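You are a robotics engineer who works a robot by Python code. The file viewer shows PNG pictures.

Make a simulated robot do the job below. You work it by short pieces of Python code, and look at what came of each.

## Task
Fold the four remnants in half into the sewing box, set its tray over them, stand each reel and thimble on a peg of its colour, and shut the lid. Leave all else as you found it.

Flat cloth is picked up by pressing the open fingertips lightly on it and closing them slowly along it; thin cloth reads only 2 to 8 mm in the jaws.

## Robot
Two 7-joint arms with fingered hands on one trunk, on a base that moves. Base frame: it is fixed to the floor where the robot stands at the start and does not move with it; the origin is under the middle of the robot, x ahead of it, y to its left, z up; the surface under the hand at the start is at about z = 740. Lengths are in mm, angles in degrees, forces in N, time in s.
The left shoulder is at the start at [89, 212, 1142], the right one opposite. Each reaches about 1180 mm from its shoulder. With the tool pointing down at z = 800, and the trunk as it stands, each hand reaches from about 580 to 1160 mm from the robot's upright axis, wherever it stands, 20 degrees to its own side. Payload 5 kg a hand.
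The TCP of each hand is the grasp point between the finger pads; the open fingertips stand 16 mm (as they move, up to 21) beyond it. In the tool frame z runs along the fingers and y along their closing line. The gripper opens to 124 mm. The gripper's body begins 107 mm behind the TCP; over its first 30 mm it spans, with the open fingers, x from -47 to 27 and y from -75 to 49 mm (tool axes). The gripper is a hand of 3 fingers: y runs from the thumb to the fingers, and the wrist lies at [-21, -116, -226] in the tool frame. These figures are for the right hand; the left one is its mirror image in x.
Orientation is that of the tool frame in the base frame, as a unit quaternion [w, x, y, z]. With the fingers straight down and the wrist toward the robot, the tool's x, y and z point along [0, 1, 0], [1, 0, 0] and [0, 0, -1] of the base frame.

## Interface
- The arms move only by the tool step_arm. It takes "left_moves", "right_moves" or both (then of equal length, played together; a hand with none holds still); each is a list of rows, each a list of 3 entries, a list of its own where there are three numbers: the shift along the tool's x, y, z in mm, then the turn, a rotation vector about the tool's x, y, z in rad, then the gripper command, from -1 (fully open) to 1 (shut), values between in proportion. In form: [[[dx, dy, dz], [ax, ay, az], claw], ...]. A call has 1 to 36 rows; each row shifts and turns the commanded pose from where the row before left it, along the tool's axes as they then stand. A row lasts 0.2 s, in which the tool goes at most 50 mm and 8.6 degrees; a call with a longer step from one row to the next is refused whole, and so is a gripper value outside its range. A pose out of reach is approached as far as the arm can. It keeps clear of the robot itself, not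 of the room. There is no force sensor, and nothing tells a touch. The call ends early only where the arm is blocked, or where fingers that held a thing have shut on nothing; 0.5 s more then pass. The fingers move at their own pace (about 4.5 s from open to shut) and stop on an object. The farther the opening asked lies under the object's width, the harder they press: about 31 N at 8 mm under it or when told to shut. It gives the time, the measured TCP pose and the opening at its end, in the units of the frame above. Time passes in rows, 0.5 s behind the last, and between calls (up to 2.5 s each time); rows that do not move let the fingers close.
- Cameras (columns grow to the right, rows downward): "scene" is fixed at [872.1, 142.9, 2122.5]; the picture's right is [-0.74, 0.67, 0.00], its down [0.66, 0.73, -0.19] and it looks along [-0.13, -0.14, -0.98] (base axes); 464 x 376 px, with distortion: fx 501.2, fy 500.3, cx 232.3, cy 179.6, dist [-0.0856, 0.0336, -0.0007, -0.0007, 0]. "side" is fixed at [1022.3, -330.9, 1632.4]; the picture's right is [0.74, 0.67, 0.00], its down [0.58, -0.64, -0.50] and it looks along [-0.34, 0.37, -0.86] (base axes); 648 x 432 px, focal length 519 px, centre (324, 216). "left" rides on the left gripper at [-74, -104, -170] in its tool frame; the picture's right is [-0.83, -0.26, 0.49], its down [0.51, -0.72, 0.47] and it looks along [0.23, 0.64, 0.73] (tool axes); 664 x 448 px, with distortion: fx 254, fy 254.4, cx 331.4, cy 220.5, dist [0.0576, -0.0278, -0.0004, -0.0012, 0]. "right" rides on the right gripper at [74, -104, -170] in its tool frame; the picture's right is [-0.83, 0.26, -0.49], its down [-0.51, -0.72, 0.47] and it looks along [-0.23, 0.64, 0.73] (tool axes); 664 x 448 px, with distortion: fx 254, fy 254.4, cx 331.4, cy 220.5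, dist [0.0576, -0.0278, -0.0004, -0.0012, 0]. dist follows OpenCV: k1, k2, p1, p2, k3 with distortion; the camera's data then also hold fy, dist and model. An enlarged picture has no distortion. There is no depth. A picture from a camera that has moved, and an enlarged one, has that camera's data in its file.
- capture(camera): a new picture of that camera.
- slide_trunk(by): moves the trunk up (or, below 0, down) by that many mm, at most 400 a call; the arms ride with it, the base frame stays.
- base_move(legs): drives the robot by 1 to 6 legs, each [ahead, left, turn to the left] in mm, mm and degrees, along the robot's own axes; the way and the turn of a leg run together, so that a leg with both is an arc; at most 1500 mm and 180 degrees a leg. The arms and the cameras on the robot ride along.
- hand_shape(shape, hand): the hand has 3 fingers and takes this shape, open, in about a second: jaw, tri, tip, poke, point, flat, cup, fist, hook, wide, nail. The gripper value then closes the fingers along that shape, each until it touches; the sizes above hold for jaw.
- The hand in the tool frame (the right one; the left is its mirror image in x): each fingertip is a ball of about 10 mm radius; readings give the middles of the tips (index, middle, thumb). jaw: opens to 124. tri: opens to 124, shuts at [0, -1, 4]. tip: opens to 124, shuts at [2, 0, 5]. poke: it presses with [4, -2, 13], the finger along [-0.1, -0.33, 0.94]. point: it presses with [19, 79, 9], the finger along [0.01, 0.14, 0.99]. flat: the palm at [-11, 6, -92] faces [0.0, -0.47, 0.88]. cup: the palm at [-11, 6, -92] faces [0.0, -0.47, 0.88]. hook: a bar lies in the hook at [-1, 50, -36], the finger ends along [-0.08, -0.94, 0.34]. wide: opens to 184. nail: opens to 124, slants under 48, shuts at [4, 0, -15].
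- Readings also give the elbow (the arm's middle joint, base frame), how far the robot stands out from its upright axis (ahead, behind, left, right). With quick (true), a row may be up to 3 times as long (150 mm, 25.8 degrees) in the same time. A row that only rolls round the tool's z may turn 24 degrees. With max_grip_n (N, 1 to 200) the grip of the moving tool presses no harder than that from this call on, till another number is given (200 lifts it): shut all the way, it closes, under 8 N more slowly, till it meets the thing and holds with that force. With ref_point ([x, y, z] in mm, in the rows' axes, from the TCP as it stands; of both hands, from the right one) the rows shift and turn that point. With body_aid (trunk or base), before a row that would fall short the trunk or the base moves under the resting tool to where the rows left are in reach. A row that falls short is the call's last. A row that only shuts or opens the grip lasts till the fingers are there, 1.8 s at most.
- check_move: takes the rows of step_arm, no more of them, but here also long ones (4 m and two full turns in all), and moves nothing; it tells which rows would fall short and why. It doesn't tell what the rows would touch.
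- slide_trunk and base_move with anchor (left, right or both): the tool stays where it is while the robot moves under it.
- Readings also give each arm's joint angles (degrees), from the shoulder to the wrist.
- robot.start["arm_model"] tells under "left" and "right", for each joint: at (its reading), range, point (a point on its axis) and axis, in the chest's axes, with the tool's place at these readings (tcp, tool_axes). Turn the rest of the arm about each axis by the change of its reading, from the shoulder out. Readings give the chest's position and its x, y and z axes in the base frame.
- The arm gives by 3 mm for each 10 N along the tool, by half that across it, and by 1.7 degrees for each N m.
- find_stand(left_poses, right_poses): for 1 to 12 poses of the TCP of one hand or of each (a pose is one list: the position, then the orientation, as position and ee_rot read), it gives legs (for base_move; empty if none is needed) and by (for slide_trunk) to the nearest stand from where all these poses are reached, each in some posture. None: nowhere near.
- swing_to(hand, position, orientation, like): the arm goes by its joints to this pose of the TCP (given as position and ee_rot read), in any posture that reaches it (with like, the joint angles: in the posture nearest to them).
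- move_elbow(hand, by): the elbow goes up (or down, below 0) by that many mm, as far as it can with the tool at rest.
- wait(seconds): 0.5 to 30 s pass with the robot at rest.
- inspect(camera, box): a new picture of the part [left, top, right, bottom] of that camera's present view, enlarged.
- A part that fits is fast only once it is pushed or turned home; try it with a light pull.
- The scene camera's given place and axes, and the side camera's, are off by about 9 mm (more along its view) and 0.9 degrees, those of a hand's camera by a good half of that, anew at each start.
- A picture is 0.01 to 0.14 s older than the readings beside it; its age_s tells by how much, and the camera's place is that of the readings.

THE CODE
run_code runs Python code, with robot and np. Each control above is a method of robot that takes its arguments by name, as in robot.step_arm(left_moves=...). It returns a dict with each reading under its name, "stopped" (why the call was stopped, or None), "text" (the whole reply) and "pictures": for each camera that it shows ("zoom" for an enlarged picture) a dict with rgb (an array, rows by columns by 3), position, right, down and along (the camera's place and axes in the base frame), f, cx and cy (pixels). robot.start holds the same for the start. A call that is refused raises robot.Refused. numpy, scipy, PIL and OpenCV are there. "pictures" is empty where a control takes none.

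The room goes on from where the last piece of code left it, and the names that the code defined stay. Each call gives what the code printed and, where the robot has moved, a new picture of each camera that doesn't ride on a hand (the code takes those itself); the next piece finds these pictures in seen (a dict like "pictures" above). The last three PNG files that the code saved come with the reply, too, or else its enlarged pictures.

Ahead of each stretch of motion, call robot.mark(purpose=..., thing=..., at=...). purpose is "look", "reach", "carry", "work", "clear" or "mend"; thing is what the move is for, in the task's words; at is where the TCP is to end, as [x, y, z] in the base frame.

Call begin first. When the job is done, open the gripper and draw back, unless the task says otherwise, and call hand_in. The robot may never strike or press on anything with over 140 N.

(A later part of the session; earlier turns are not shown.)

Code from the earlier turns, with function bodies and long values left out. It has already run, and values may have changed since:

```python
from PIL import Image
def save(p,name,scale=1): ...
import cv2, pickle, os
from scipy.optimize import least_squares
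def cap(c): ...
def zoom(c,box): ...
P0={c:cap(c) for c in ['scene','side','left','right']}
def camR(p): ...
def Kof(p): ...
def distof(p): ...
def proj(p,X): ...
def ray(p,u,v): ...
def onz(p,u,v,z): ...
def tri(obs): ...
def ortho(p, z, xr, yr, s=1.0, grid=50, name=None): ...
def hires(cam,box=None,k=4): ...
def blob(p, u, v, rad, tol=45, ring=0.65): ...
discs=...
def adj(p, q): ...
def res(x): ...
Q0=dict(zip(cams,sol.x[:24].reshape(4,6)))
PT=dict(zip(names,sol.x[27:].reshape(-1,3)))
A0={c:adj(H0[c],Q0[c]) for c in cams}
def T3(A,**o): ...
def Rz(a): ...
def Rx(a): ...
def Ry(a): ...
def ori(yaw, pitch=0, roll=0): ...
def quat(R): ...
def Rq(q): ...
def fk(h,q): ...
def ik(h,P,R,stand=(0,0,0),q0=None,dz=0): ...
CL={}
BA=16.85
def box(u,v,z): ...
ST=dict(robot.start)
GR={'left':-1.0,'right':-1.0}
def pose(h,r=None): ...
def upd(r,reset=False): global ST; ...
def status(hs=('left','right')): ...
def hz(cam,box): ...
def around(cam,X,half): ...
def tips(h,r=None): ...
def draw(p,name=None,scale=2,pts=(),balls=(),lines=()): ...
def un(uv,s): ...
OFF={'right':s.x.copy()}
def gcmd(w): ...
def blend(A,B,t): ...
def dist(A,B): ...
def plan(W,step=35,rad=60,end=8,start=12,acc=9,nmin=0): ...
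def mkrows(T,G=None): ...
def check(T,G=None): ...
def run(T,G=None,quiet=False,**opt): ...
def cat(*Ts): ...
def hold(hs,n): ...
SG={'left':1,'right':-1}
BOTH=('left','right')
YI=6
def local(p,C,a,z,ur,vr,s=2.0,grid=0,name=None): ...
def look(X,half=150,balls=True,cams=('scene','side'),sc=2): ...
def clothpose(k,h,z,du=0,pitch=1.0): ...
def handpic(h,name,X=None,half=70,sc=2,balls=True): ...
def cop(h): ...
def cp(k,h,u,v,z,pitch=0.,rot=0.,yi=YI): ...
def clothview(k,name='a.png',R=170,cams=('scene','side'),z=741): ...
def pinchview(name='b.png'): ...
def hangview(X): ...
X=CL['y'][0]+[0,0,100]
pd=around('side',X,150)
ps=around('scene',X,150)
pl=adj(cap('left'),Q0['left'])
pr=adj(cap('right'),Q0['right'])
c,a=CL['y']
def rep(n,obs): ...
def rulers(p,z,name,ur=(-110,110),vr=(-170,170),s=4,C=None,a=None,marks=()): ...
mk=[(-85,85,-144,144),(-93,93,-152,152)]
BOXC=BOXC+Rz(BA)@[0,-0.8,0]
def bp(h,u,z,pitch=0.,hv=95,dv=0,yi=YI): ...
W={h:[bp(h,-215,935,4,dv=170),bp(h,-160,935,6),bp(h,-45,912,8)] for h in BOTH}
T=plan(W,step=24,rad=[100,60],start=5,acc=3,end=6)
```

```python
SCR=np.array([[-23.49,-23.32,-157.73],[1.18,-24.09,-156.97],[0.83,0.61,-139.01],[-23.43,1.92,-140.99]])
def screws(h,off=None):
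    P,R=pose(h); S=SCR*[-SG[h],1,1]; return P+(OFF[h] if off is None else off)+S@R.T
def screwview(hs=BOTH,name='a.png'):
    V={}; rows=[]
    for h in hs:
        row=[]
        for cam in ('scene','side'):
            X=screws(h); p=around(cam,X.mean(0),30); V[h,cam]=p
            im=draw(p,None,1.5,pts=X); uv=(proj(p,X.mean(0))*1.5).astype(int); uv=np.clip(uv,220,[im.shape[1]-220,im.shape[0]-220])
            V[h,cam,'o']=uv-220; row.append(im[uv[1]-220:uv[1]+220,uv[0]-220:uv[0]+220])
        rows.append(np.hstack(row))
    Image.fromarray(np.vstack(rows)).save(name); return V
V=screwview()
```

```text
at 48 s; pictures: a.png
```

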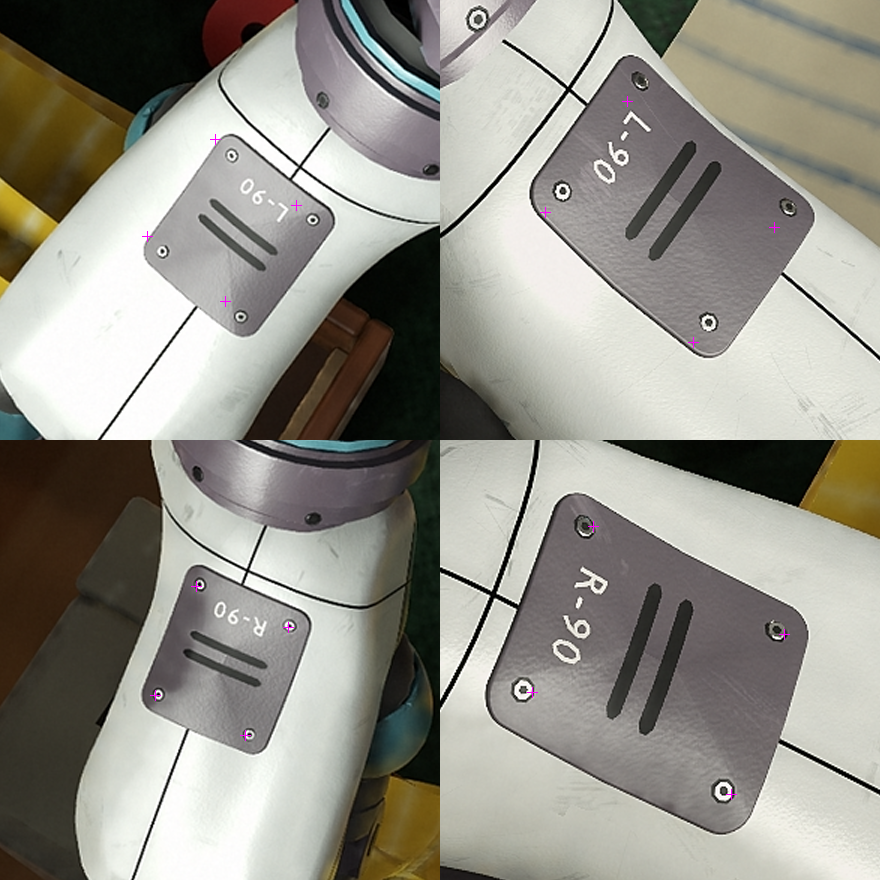

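```python
def fitoff(h,V,uvs,row):
    o=[]
    for j,cam in enumerate(('scene','side')):
        for i,uv in uvs[cam].items(): o.append((V[h,cam],i,(np.array(uv)-[440*j,440*row]+V[h,cam,'o']+0.5)/1.5-0.5))
    s=least_squares(lambda d:np.concatenate([proj(p,screws(h,d)[i])-uv for p,i,uv in o]),np.zeros(3)); print(h,s.x,np.abs(s.fun).max()); return s.x
oL=fitoff('left',V,{'scene':{0:(313,219),1:(232,155),2:(163,251),3:(241,316)},'side':{0:(640,80),1:(562,190),2:(709,322),3:(789,206)}},0)
oR=fitoff('right',V,{'scene':{0:(200,584),1:(289,626),2:(249,734),3:(158,694)},'side':{0:(523,690),1:(585,526),2:(777,629),3:(723,790)}},1)
for h,o in (('left',oL),('right',oR)): print(h,Rz(BA).T@(pose(h)[0]+o-BOXC))
```

```text
left [-0.84  3.03 -2.42] 1.909264065704292
right [-0.21 -5.62 -1.68] 1.692281659380825
left [-45.37  98.92 909.98]
right [-47.14 -94.73 910.82]
at 48 s; pictures: none, as the robot has not moved
```

```python
OFF['left']=np.array([-0.8,2.0,-2.4]); OFF['right']=np.array([-0.2,-5.3,-1.6])
def bp(h,u,z,pitch=0.,hv=94,dv=0,yi=YI):
    return box(u,SG[h]*hv+dv,z)-OFF[h],ori(BA-SG[h]*yi,pitch)
W={h:[bp(h,-24,865,8),bp(h,-14,812,9),bp(h,8,783,12),bp(h,32,774,14)] for h in BOTH}
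T=plan(W,step=13,rad=25,start=6,acc=3,end=4)
check(T)
robot.mark(purpose='carry',thing='yellow remnant',at=[float(x) for x in T['right'][-1][0]])
run(T,1)
def boxview(z=755,name='a.png',cams=('scene','side')):
    ps=[around(n,box(0,0,780),150) if n in('scene','side') else adj(cap(n),Q0[n]) for n in cams]
    ims=[local(p,BOXC,BA,z,(-100,100),(-160,160),3,grid=25) for p in ps]
    Image.fromarray(np.vstack([np.clip((i/255.)**0.75*255,0,255).astype(np.uint8) for i in ims])).save(name); return ps
ps=boxview(); draw(ps[1],'b.png',2)
Image.fromarray(np.vstack([draw(adj(cap(h),Q0[h]),None,1.5) for h in BOTH])).save('c.png')
```

```text
17 rows: every row is in reach
left fingertips at the last pose, as now bent (base frame): [[923.0, 54.0, 777.0], [903.0, 76.0, 773.0], [903.0, 57.0, 775.0]]
right fingertips at the last pose, as now bent (base frame): [[972.0, -97.0, 777.0], [969.0, -124.0, 771.0], [957.0, -109.0, 774.0]]
t 52.1 stopped None base [-72.4, -37.6, 16.1] chest [-8.9, -18.7, 1153.4]
  left [908.1  60.9 776.6] meas-cmd [-1.13 -0.75  0.2 ] rot [-0.03  0.13 -0.06] gap 4.7 tips [[-8.3, 12.5, 2.8], [16.3, -2.5, 3.6], [-2.4, -5.8, 0.5]] q [96.0, 2.0, -65.0, 63.0, 15.0, -64.0, 55.0]
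  right [ 961.4 -111.1  776.3] meas-cmd [-1.72 -0.12  0.7 ] rot [-0.16 -0.13  0.07] gap 1.8 tips [[9.0, 14.7, 2.2], [-15.0, 1.0, 4.0], [3.7, -2.9, 1.4]] q [89.0, 45.0, -54.0, 76.0, 48.0, -44.0, 22.0]
at 52 s; pictures: scene, side, a.png, b.png, c.png
```

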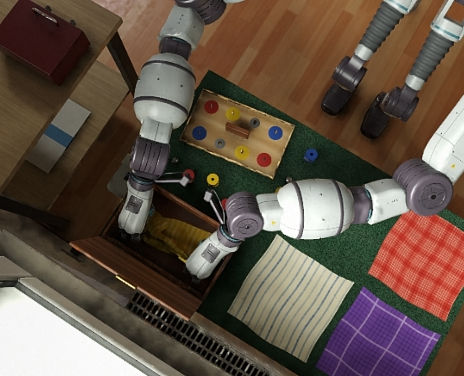

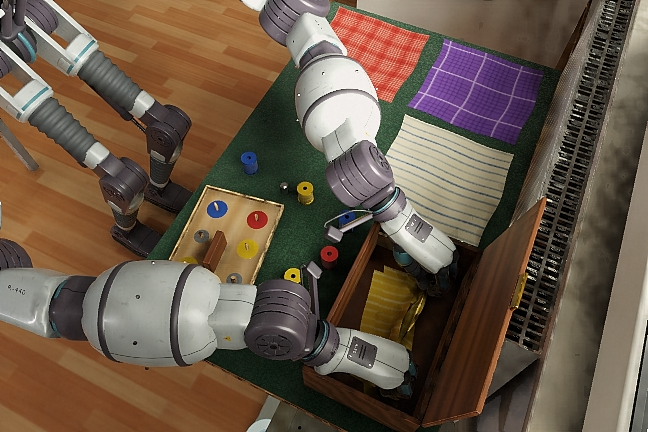

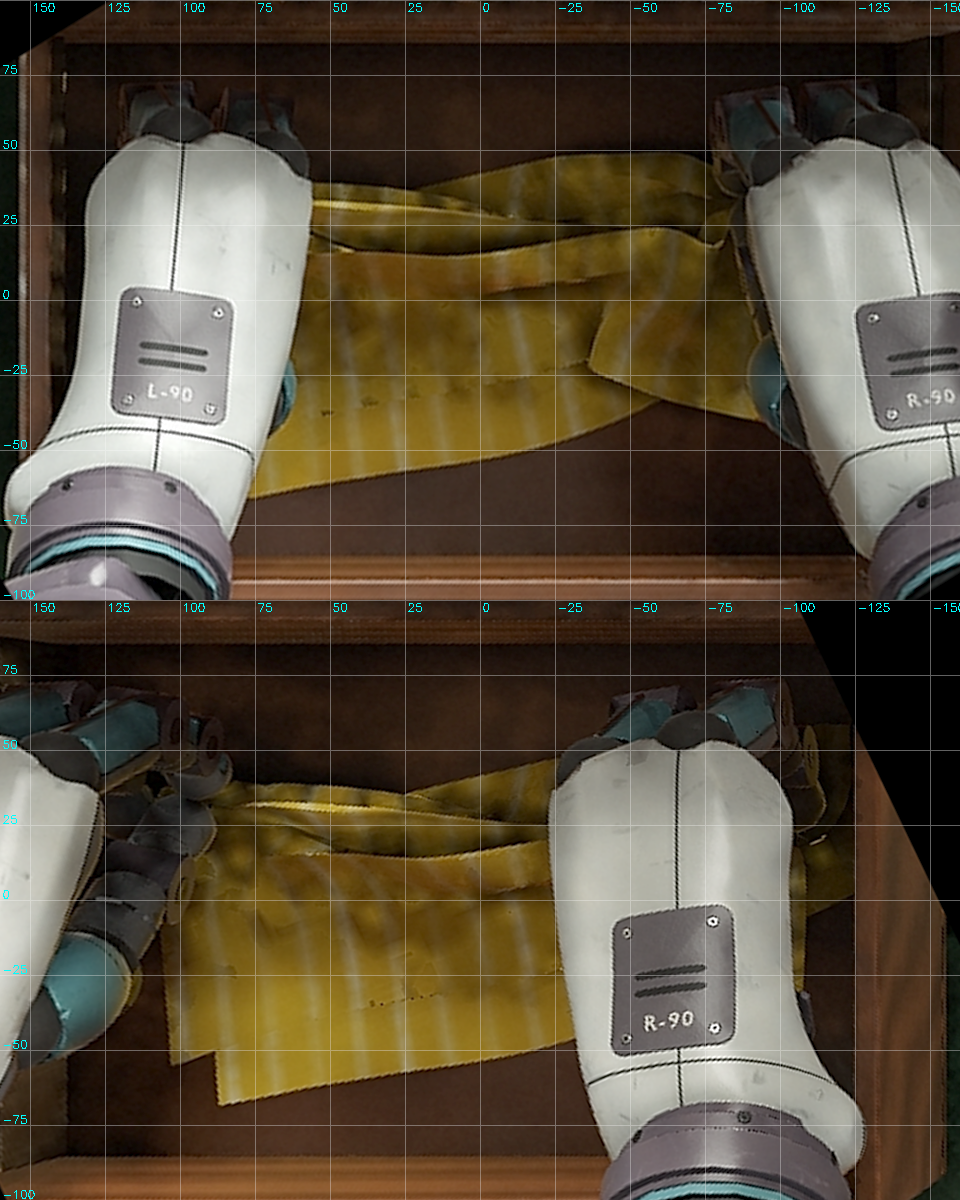

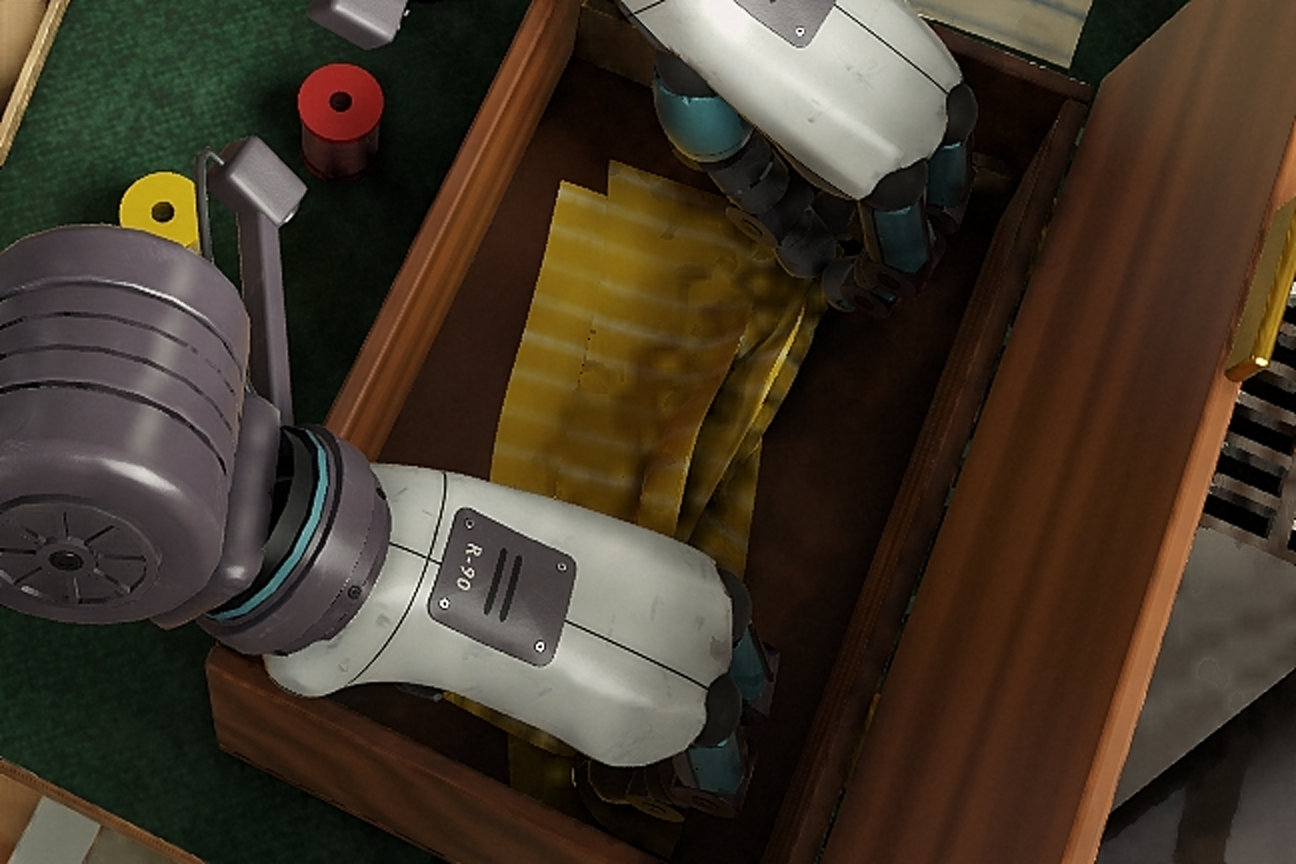

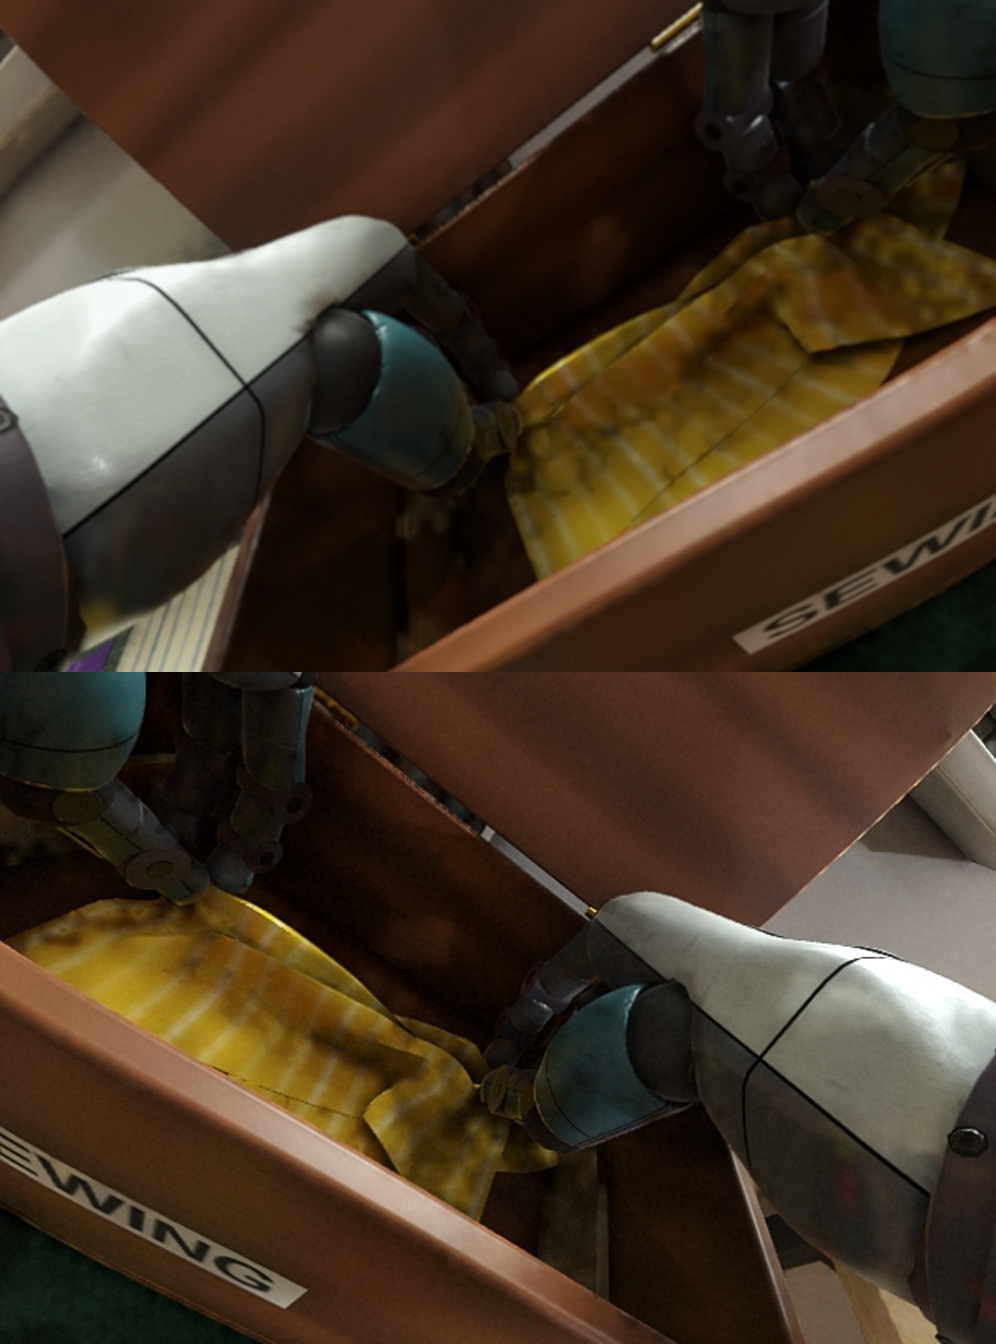

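```python
robot.mark(purpose='clear',thing='yellow remnant',at=[float(x) for x in bp('right',0,900,6)[0]])
T1={h:[bp(h,u,z,p) for u,z,p in [(31,771,14),(30,770,14),(28,770,13),(26,770,13),(24,770,12),(22,770,12),(20,770,11),(19,771,11)]] for h in BOTH}
run(T1,gcmd(36)); cop('left'); cop('right')
run(plan({h:[bp(h,14,810,9),bp(h,0,900,6)] for h in BOTH},step=25,start=8,acc=6))
ps=boxview(); draw(ps[1],'b.png',2)
Image.fromarray(np.vstack([np.clip((draw(around(h,box(0,0,755),150),None,1.5)/255.)**0.75*255,0,255).astype(np.uint8) for h in BOTH])).save('c.png')
```

```text
t 54.2 stopped None base [-72.4, -37.5, 16.1] chest [-10.2, -18.9, 1153.4]
  left [895.7  57.4 777.5] meas-cmd [-1.09 -0.48  4.1 ] rot [-0.07  0.07 -0.01] gap 37.2 tips [[-7.7, 28.4, 5.3], [15.9, 27.8, 4.9], [0.2, -30.9, 4.0]] q [96.0, 2.0, -64.0, 64.0, 18.0, -66.0, 53.0]
  right [ 949.  -114.   775.8] meas-cmd [-1.68  0.75  3.2 ] rot [-0.15 -0.04  0.07] gap 36.1 tips [[8.3, 26.5, 4.9], [-15.9, 27.7, 5.0], [-0.1, -27.3, 3.5]] q [89.0, 46.0, -54.0, 76.0, 50.0, -48.0, 21.0]
left F~ 13.7 turn in tool axes [ 0.08 -0.06 -0.  ] centre of pressure y~ -3
right F~ 10.7 turn in tool axes [ 0.02 -0.14 -0.1 ] centre of pressure y~ -1
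t 56.4 stopped None base [-72.4, -37.6, 16.1] chest [-8.9, -18.8, 1152.5]
  left [878.4  51.9 902.5] meas-cmd [-0.2  -0.47  0.1 ] rot [ 0.03 -0.27 -0.04] gap 34.8 tips [[-7.7, 28.4, 5.3], [15.9, 27.8, 4.9], [0.7, -30.3, 3.2]] q [104.0, 2.0, -60.0, 68.0, 27.0, -79.0, 49.0]
  right [ 930.8 -120.6  901.9] meas-cmd [-1.7  -0.34  0.3 ] rot [ 0.16 -0.25  0.03] gap 37.4 tips [[7.6, 28.3, 4.9], [-15.9, 27.7, 5.0], [-0.1, -28.8, 3.2]] q [98.0, 48.0, -53.0, 81.0, 56.0, -63.0, 20.0]
at 56 s; pictures: scene, side, a.png, b.png, c.png
```

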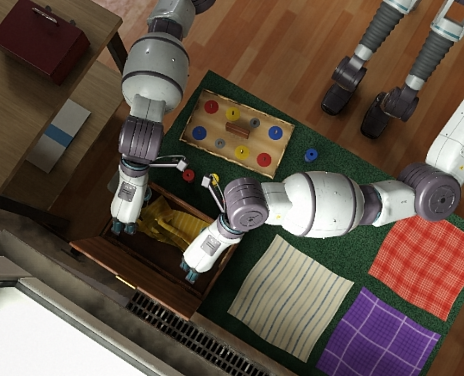

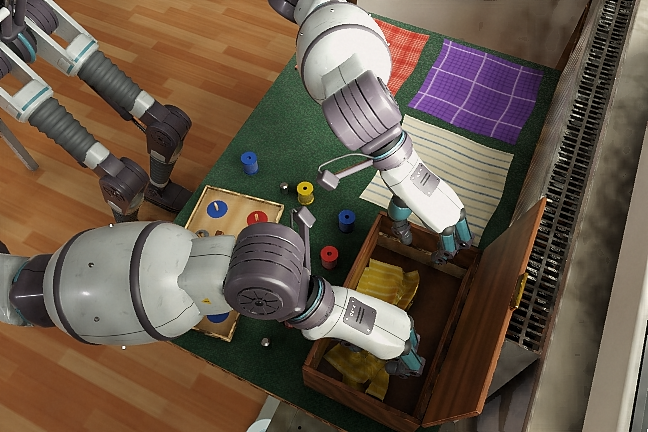

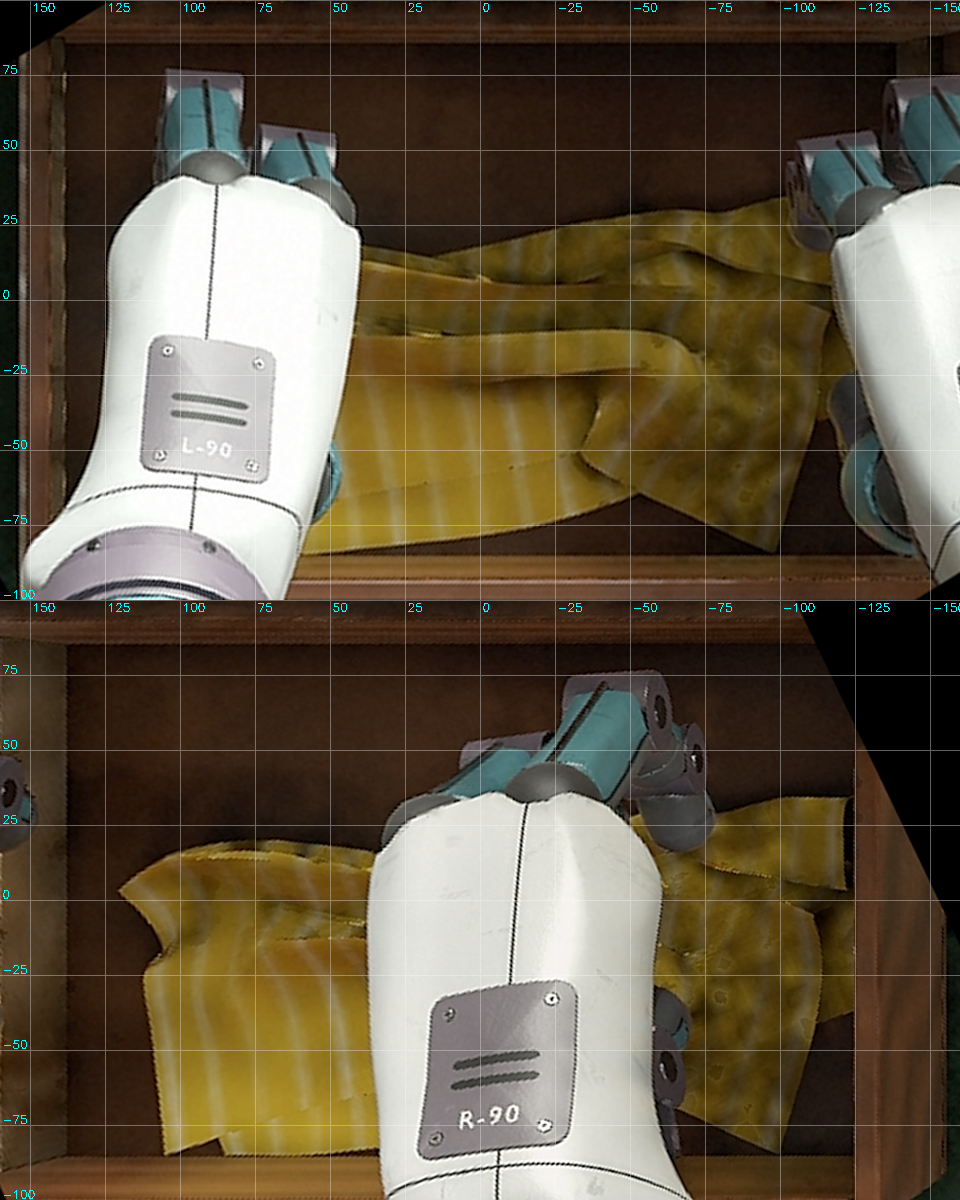

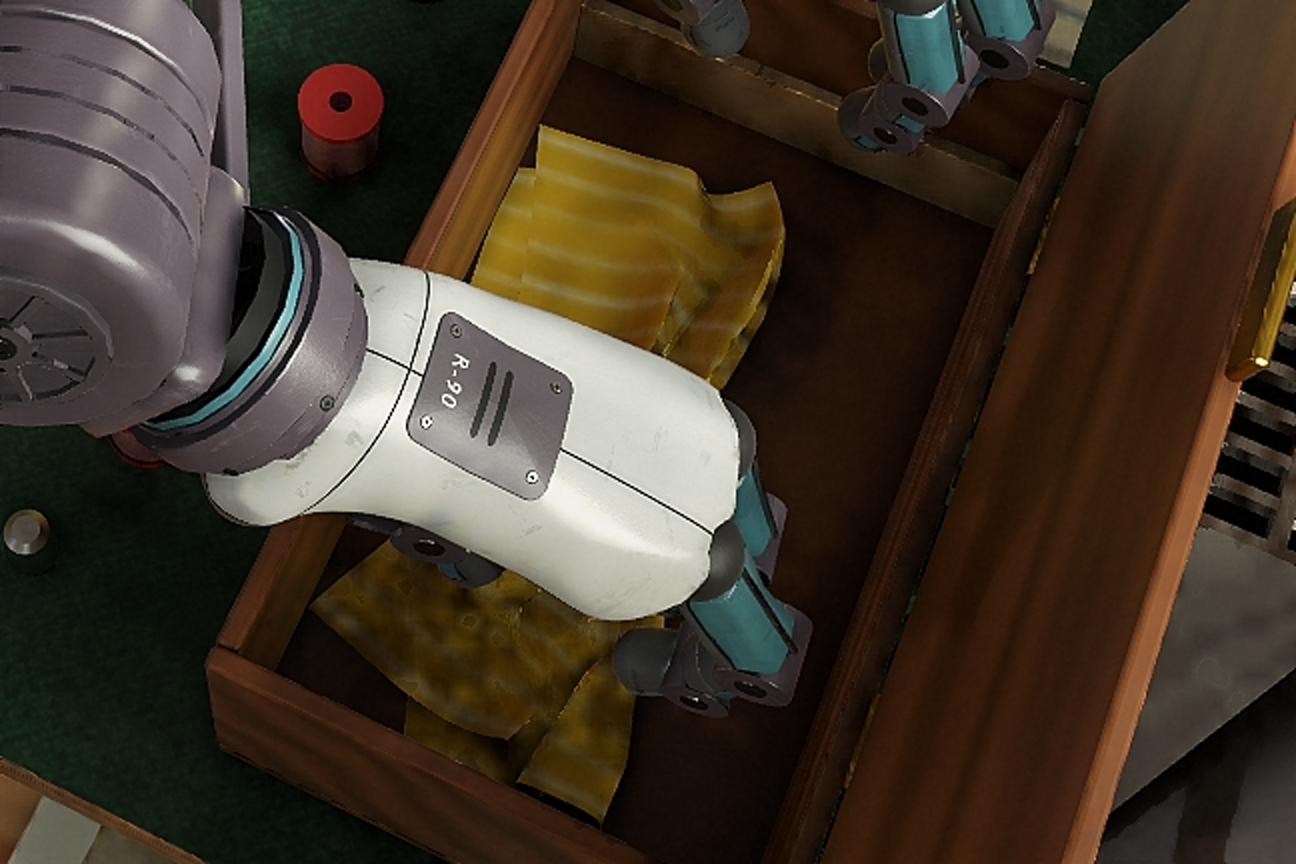

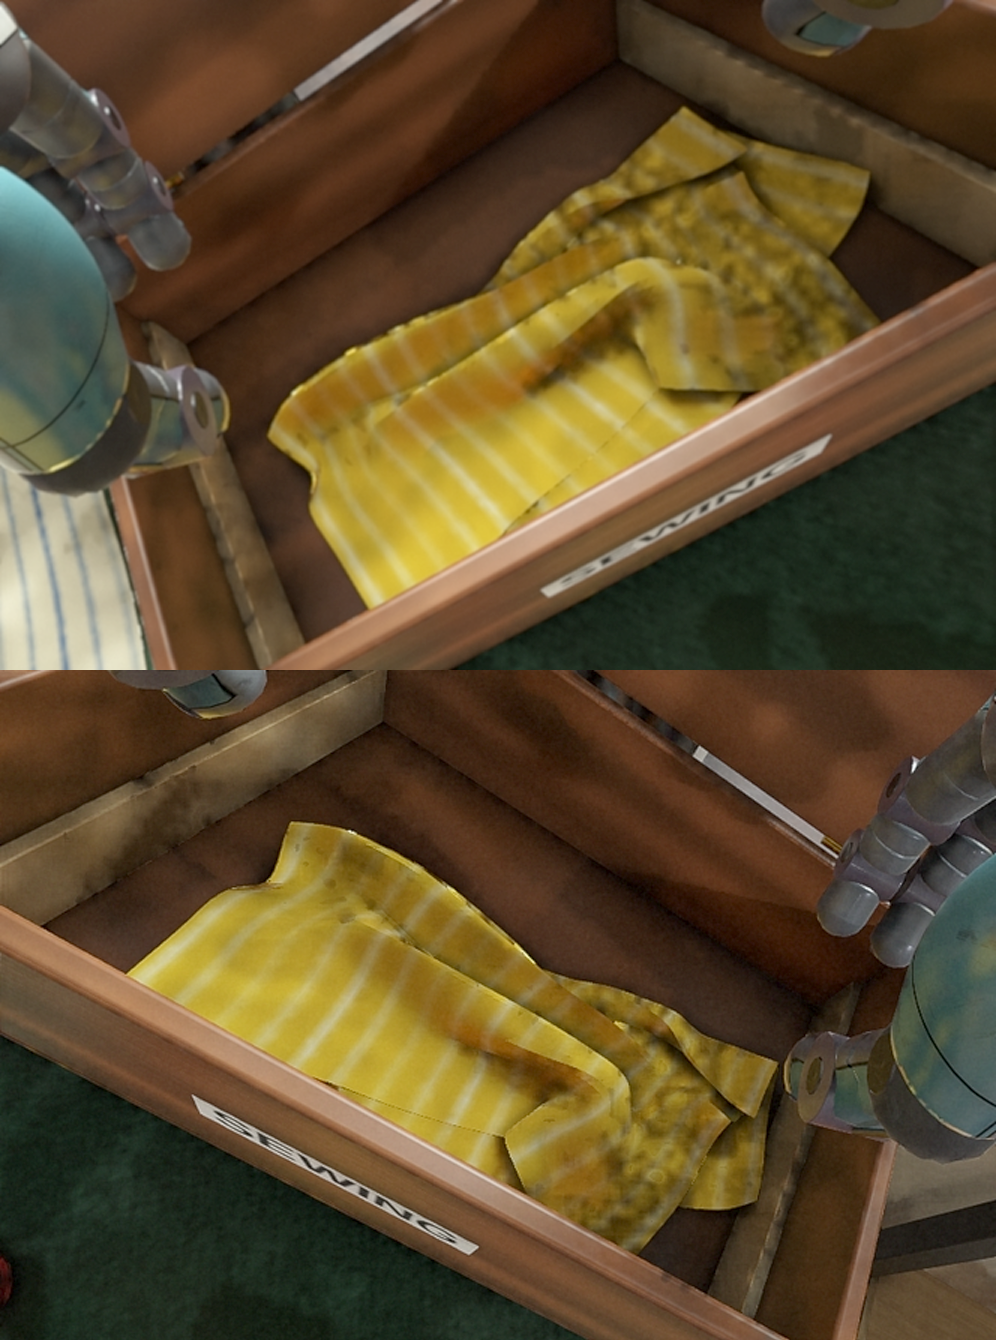

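```python
def hiview(cam,X,half,k=3):
    p=adj(P0[cam] if cam in('scene','side') else cap(cam),Q0[cam]); W,H=p['rgb'].shape[1::-1]
    uv=proj(p,np.array(X)); lo=np.clip(uv.min(0)-5,0,[W,H]); hi=np.clip(uv.max(0)+5,0,[W,H])
    return adj(hires(cam,[lo[0],lo[1],hi[0],hi[1]],k),Q0[cam])
cor=[box(u,v,750) for u in(-90,90) for v in(-145,145)]
HV_={n:hiview(n,cor,0,4) for n in ('left','right','scene','side')}
def gam(i,g=0.65): return np.clip((i/255.)**g*255,0,255).astype(np.uint8)
ims=[gam(local(HV_[n],BOXC,BA,751,(-95,60),(-150,135),4.5,grid=25)) for n in ('left','right','scene','side')]
Image.fromarray(np.vstack(ims[:2])).save('a.png'); Image.fromarray(np.vstack(ims[2:])).save('b.png')
```

```text
at 56 s; pictures: a.png, b.png
```

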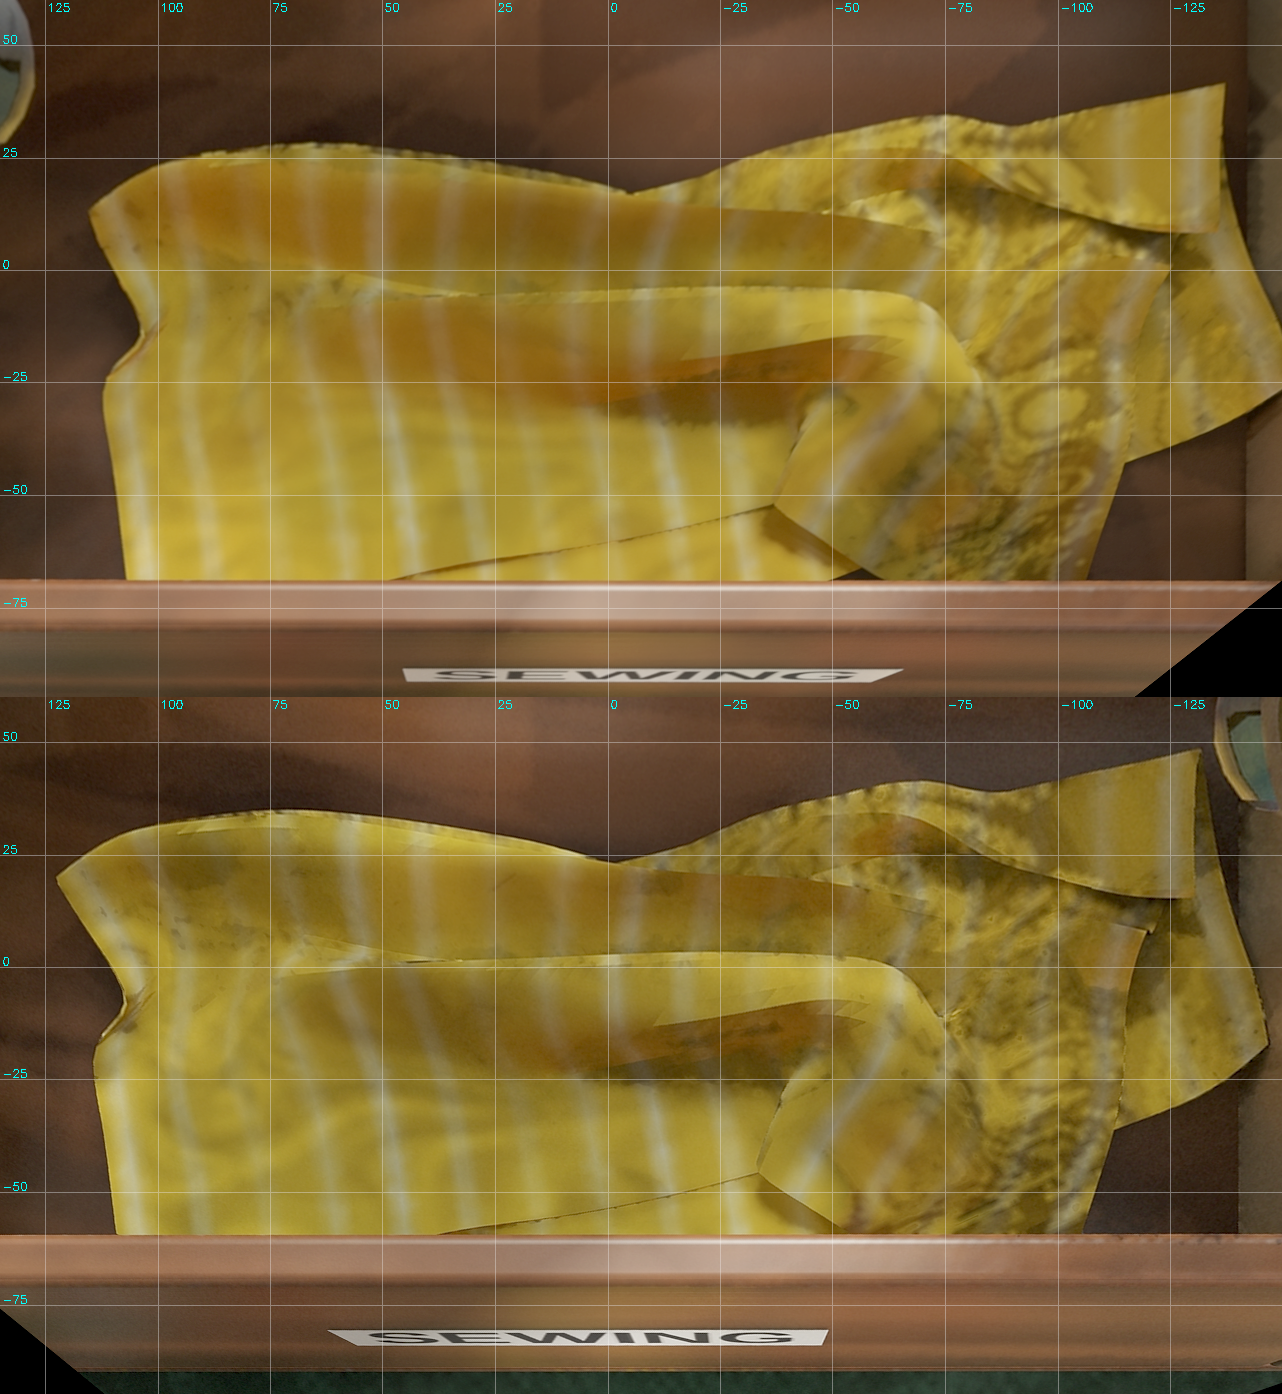

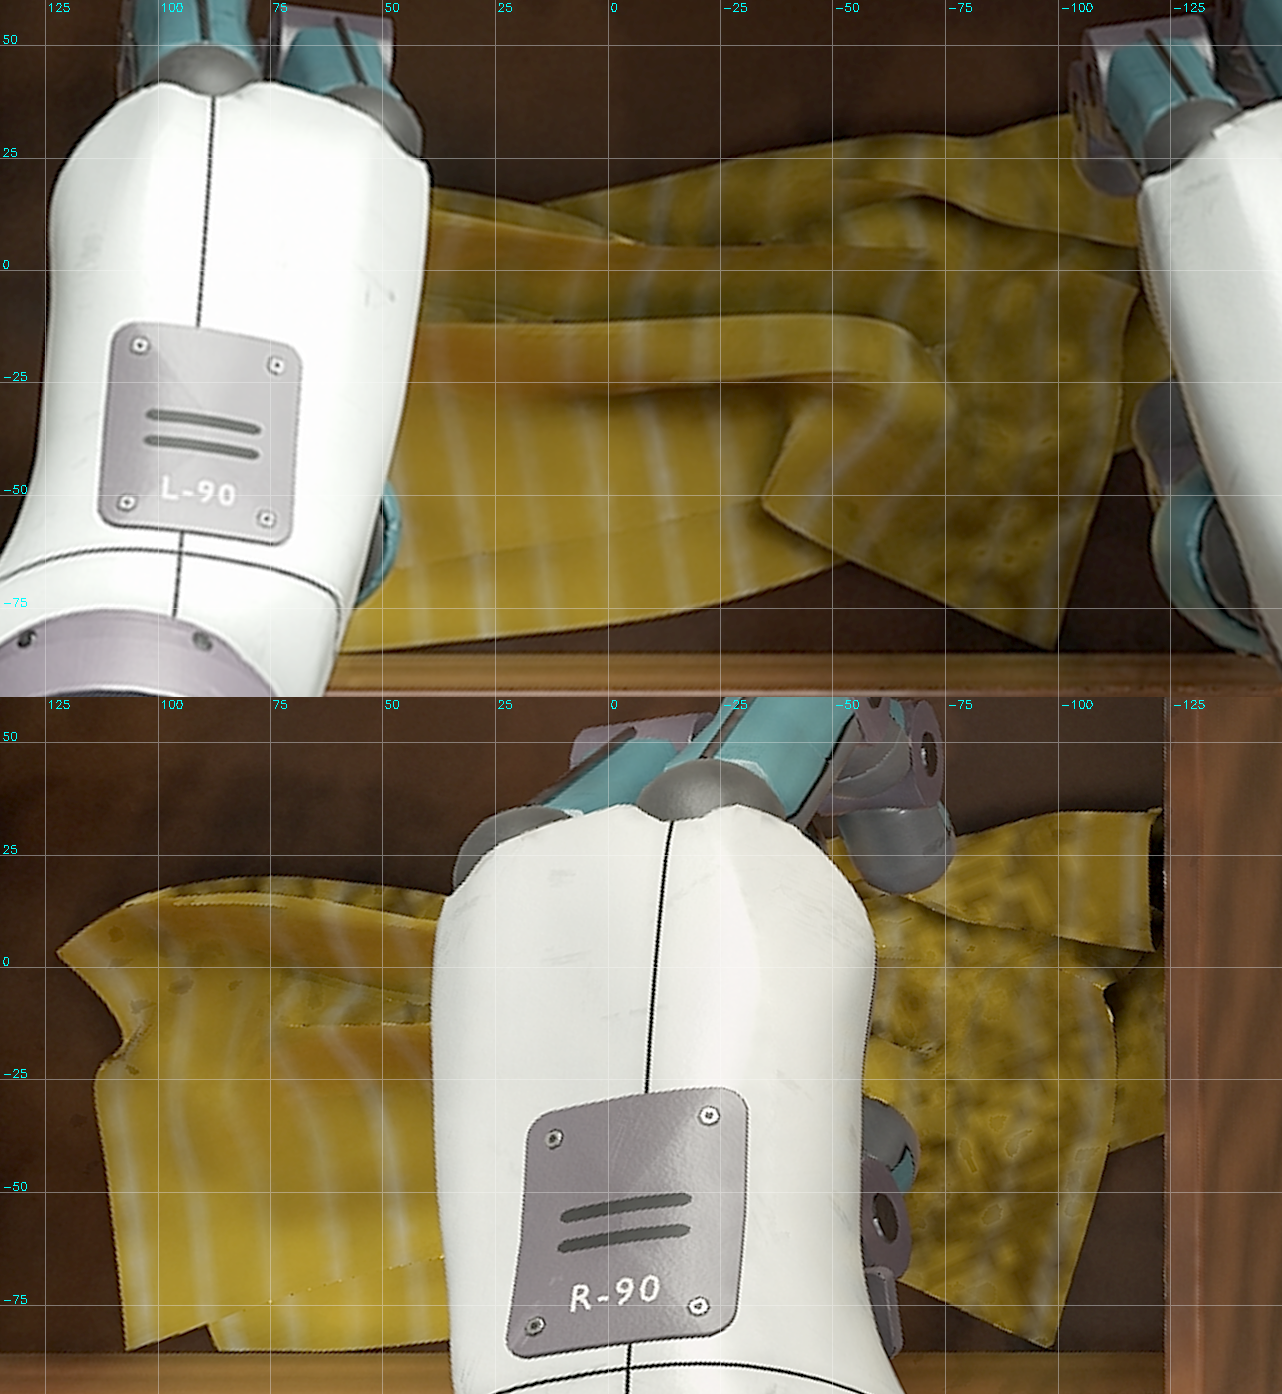

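```python
def tipose(h,X,R,tip): return np.array(X)-R@np.array(tip)-OFF[h],R
PTIP=np.array([-19,79,9.])
base=ST['robot x, y, heading']
for yaw,pit,roll in [(-90,0,0),(-80,0,0),(-80,10,0),(-70,10,0),(-90,15,0),(-75,20,-10),(-75,20,10)]:
    out=[]
    for X in (box(-16,-124,750),box(-63,-120,750)):
        P,R=tipose('left',X,ori(BA+yaw,pit,roll),PTIP); q,e,m,pts=ik('left',P,R,base,ST['left_joint angles']); out.append((round(e),round(m),np.round(q).tolist()))
    print(yaw,pit,roll,out)
ps=[tipose('left',X,ori(BA-85,10),PTIP) for X in (box(-16,-124,750),box(-63,-120,750))]
print(robot.find_stand(left_poses=[list(map(float,p))+quat(R) for p,R in ps])['text'])
T=plan({'left':[tipose('left',box(-16,-124,880),ori(BA-85,10),PTIP)]+ps},step=45); check(T);
```

```text
-90 0 0 [(44, 2, [111.0, -21.0, -70.0, 9.0, 99.0, -61.0, -70.0]), (10, 1, [111.0, -22.0, -66.0, 9.0, 94.0, -65.0, -69.0])]
-80 0 0 [(19, 1, [111.0, -22.0, -65.0, 9.0, 90.0, -58.0, -60.0]), (0, 11, [107.0, -12.0, -72.0, 32.0, 89.0, -59.0, -44.0])]
-80 10 0 [(7, 3, [108.0, -20.0, -62.0, 9.0, 99.0, -55.0, -69.0]), (0, 16, [101.0, -7.0, -66.0, 40.0, 88.0, -53.0, -48.0])]
-70 10 0 [(0, 14, [103.0, -9.0, -68.0, 36.0, 86.0, -47.0, -39.0]), (0, 21, [99.0, -2.0, -68.0, 53.0, 76.0, -48.0, -26.0])]
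-90 15 0 [(35, 5, [108.0, -18.0, -68.0, 9.0, 114.0, -58.0, -82.0]), (1, 4, [107.0, -19.0, -64.0, 9.0, 109.0, -61.0, -81.0])]
-75 20 -10 [(14, 6, [106.0, -17.0, -72.0, 9.0, 125.0, -54.0, -73.0]), (0, 16, [97.0, -7.0, -59.0, 36.0, 98.0, -53.0, -56.0])]
-75 20 10 [(0, 19, [96.0, -4.0, -65.0, 47.0, 82.0, -36.0, -46.0]), (0, 25, [93.0, 2.0, -67.0, 61.0, 72.0, -36.0, -33.0])]
legs: [[225.0, -75.0, 0.0]]
by: 0.0
18 rows: left hand would fall short: row 12, 13 (row 12: the arm is stretched; short by 12.0 mm and 3.0 degrees; another posture of the arm reaches the last pose; with body_aid the robot looks for a place from which the rows are in reach)
left fingertips at the last pose, as now bent (base frame): [[871.0, -120.0, 747.0], [893.0, -111.0, 747.0], [857.0, -64.0, 738.0]]
at 56 s; pictures: scene, side
```

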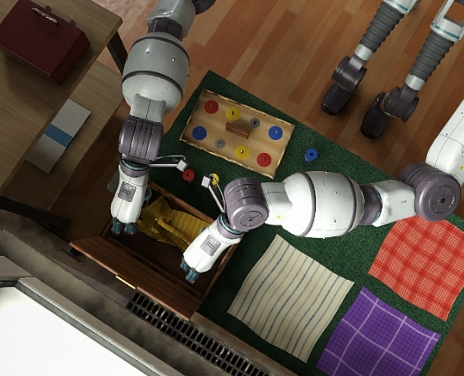

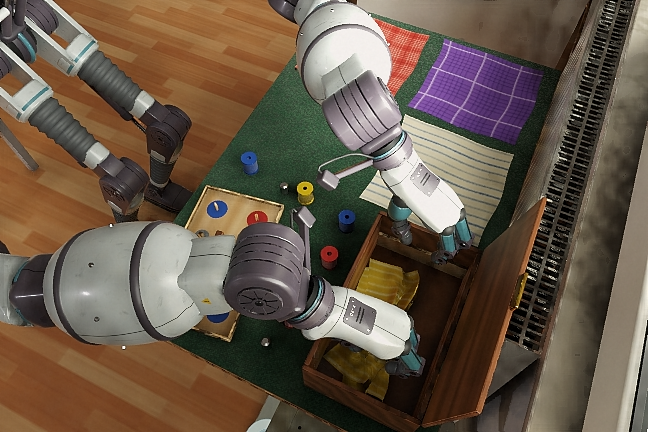

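```python
TRAYC=np.mean([PT[k] for k in discs],0); TA=25.5
need=[('left',*tipose('left',box(-16,-124,750),ori(BA-78,-4),PTIP)),('left',*tipose('left',box(-64,-118,750),ori(BA-90,-4),PTIP)),
 ('left',*cp('r','left',0,95,756)),('right',*cp('r','right',0,-95,756)),('left',*cp('r','left',20,95,900,4)),('right',*cp('r','right',20,-95,900,4)),
 ('right',*cp('p','right',0,-95,756)),('right',TRAYC+[0,0,25],ori(TA)),('right',TRAYC+[40,20,170],ori(TA)),('right',PT['B1'],ori(30)),('right',PT['T1'],ori(30))]
for st in [tuple(base),(-25,-25,16),(-30,-30,11),(-40,-20,10),(-20,-40,16),(-10,-30,14),(-45,-10,6),(-35,-45,14)]:
    print(st,[(round(e),round(m)) for q,e,m,_ in [ik(h,p,R,st,ST[h+'_joint angles']) for h,p,R in need]])
```

```text
(-72.4, -37.6, 16.1) [(20, 0), (13, 0), (0, 23), (0, 26), (0, 20), (0, 26), (0, 19), (0, 11), (0, 13), (0, 4), (0, 16)]
(-25, -25, 16) [(0, 10), (0, 12), (0, 17), (0, 24), (0, 14), (0, 25), (0, 22), (0, 5), (0, 7), (13, 0), (0, 9)]
(-30, -30, 11) [(0, 18), (0, 20), (0, 17), (0, 20), (0, 13), (0, 20), (0, 14), (0, 8), (0, 10), (0, 1), (0, 13)]
(-40, -20, 10) [(0, 17), (0, 19), (0, 16), (0, 21), (0, 13), (0, 21), (0, 14), (0, 9), (0, 11), (0, 2), (0, 14)]
(-20, -40, 16) [(0, 13), (0, 14), (0, 18), (0, 23), (0, 15), (0, 23), (0, 20), (0, 4), (0, 6), (10, 0), (0, 10)]
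(-10, -30, 14) [(0, 17), (0, 18), (0, 16), (0, 22), (0, 13), (0, 22), (0, 18), (0, 4), (0, 5), (15, 0), (0, 9)]
(-45, -10, 6) [(0, 22), (0, 23), (0, 15), (0, 18), (0, 11), (0, 18), (0, 9), (0, 12), (0, 14), (0, 4), (0, 16)]
(-35, -45, 14) [(0, 13), (0, 15), (0, 20), (0, 22), (0, 16), (0, 22), (0, 16), (0, 7), (0, 9), (0, 1), (0, 13)]
at 56 s; pictures: none, as the robot has not moved
```

```python
robot.mark(purpose='mend',thing='yellow remnant',at=[float(x) for x in box(9,20,900)])
upd(robot.base_move(legs=[[25,0,-4.6]]),True)
upd(robot.hand_shape(shape='point',hand='left')); GR['left']=-1.0
status()
W={'left':[tipose('left',box(5,-70,905),ori(BA-42,0),PTIP),tipose('left',box(-16,-122,872),ori(BA-80,-4),PTIP)],
   'right':[(box(-70,-225,925),ori(BA+6,6)),(box(-120,-250,930),ori(BA+6,6))]}
T=plan(W,step=42,rad=100); check(T)
print(ST['left_fingertips'])
```

```text
t 59.5 stopped None base [-53.0, -36.5, 11.4] chest [17.2, -18.6, 1152.5]
  left [906.4 -18.2 902. ] meas-cmd [ 1.1  0.4 -1.2] rot [ 0.09 -0.08  0.  ] gap 0.0 tips [[-19.9, 82.2, -2.2], [14.4, -10.7, -64.3], [-24.0, 41.0, -32.4]] q [104.0, 2.0, -60.0, 69.0, 26.0, -79.0, 49.0]
  right [ 945.3 -194.3  901.9] meas-cmd [ 0.9  0.2 -0.9] rot [0. 0. 0.] gap 37.4 tips [[7.6, 28.3, 4.9], [-15.9, 27.7, 5.0], [-0.1, -28.8, 3.2]] q [98.0, 48.0, -53.0, 81.0, 56.0, -64.0, 20.0]
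15 rows: every row is in reach
left fingertips at the last pose, as now bent (base frame): [[928.0, -163.0, 885.0], [918.0, -70.0, 953.0], [907.0, -130.0, 917.0]]
right fingertips at the last pose, as now bent (base frame): [[887.0, -292.0, 927.0], [896.0, -314.0, 927.0], [837.0, -321.0, 923.0]]
[[-19.9, 82.2, -2.2], [14.4, -10.7, -64.3], [-24.0, 41.0, -32.4]]
at 60 s; pictures: scene, side
```

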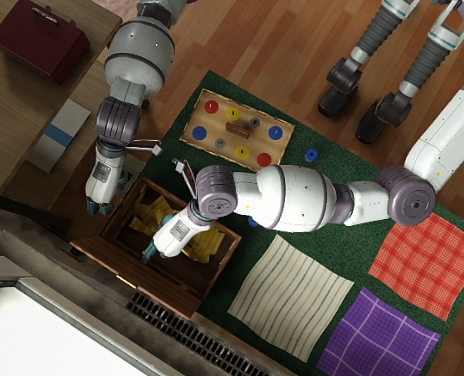

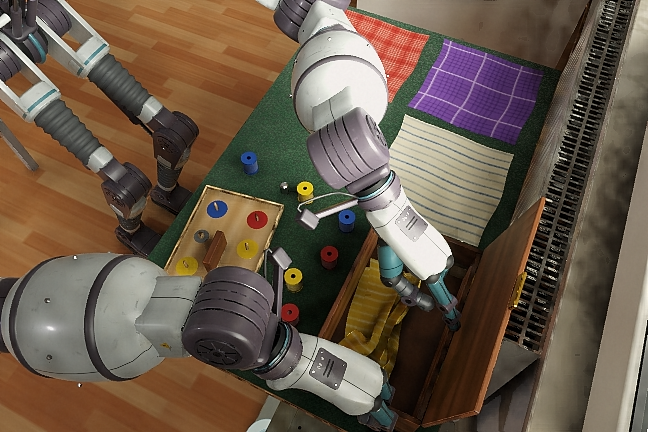

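```python
PTIP=np.array([-20,83,7.])
W={'left':[tipose('left',box(5,-70,905),ori(BA-42,0),PTIP),tipose('left',box(-16,-120,880),ori(BA-80,-4),PTIP),tipose('left',box(-16,-120,862),ori(BA-80,-4),PTIP)],
   'right':[(box(-70,-225,925),ori(BA+6,6)),(box(-120,-250,930),ori(BA+6,6)),(box(-122,-252,930),ori(BA+6,6))]}
T=plan(W,step=42,rad=100)
robot.mark(purpose='mend',thing='yellow remnant',at=[float(x) for x in T['left'][-1][0]])
run(T)
V=screwview(('left',),'c.png')
X=tips('left')[0]+OFF['left']
for cam,n in (('scene','a.png'),('side','b.png')): draw(around(cam,X+[0,30,0],110),n,2,balls=[(t+OFF['left'],9) for t in tips('left')],lines=[[box(u,v,852) for u,v in [(-85,-145),(85,-145),(85,145),(-85,145),(-85,-145)]]])
```

```text
t 63.0 stopped None base [-53.1, -36.5, 11.4] chest [16.8, -18.7, 1152.6]
  left [906.5 -75.2 876.5] meas-cmd [ 0.51 -0.59 -0.67] rot [ 0.04 -0.13  0.36] gap 119.1 tips [[-17.8, 77.7, 0.2], [13.8, -8.6, -68.9], [-23.0, 37.2, -32.4]] q [115.0, -8.0, -68.0, 31.0, 86.0, -69.0, -40.0]
  right [ 862.7 -312.   928.8] meas-cmd [ 1.37  0.14 -1.2 ] rot [ 0.11  0.07 -0.22] gap 37.4 tips [[7.6, 28.3, 4.9], [-15.9, 27.7, 5.0], [-0.1, -28.8, 3.2]] q [92.0, 64.0, -47.0, 93.0, 69.0, -62.0, 12.0]
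at 63 s; pictures: scene, side, c.png, a.png, b.png
```

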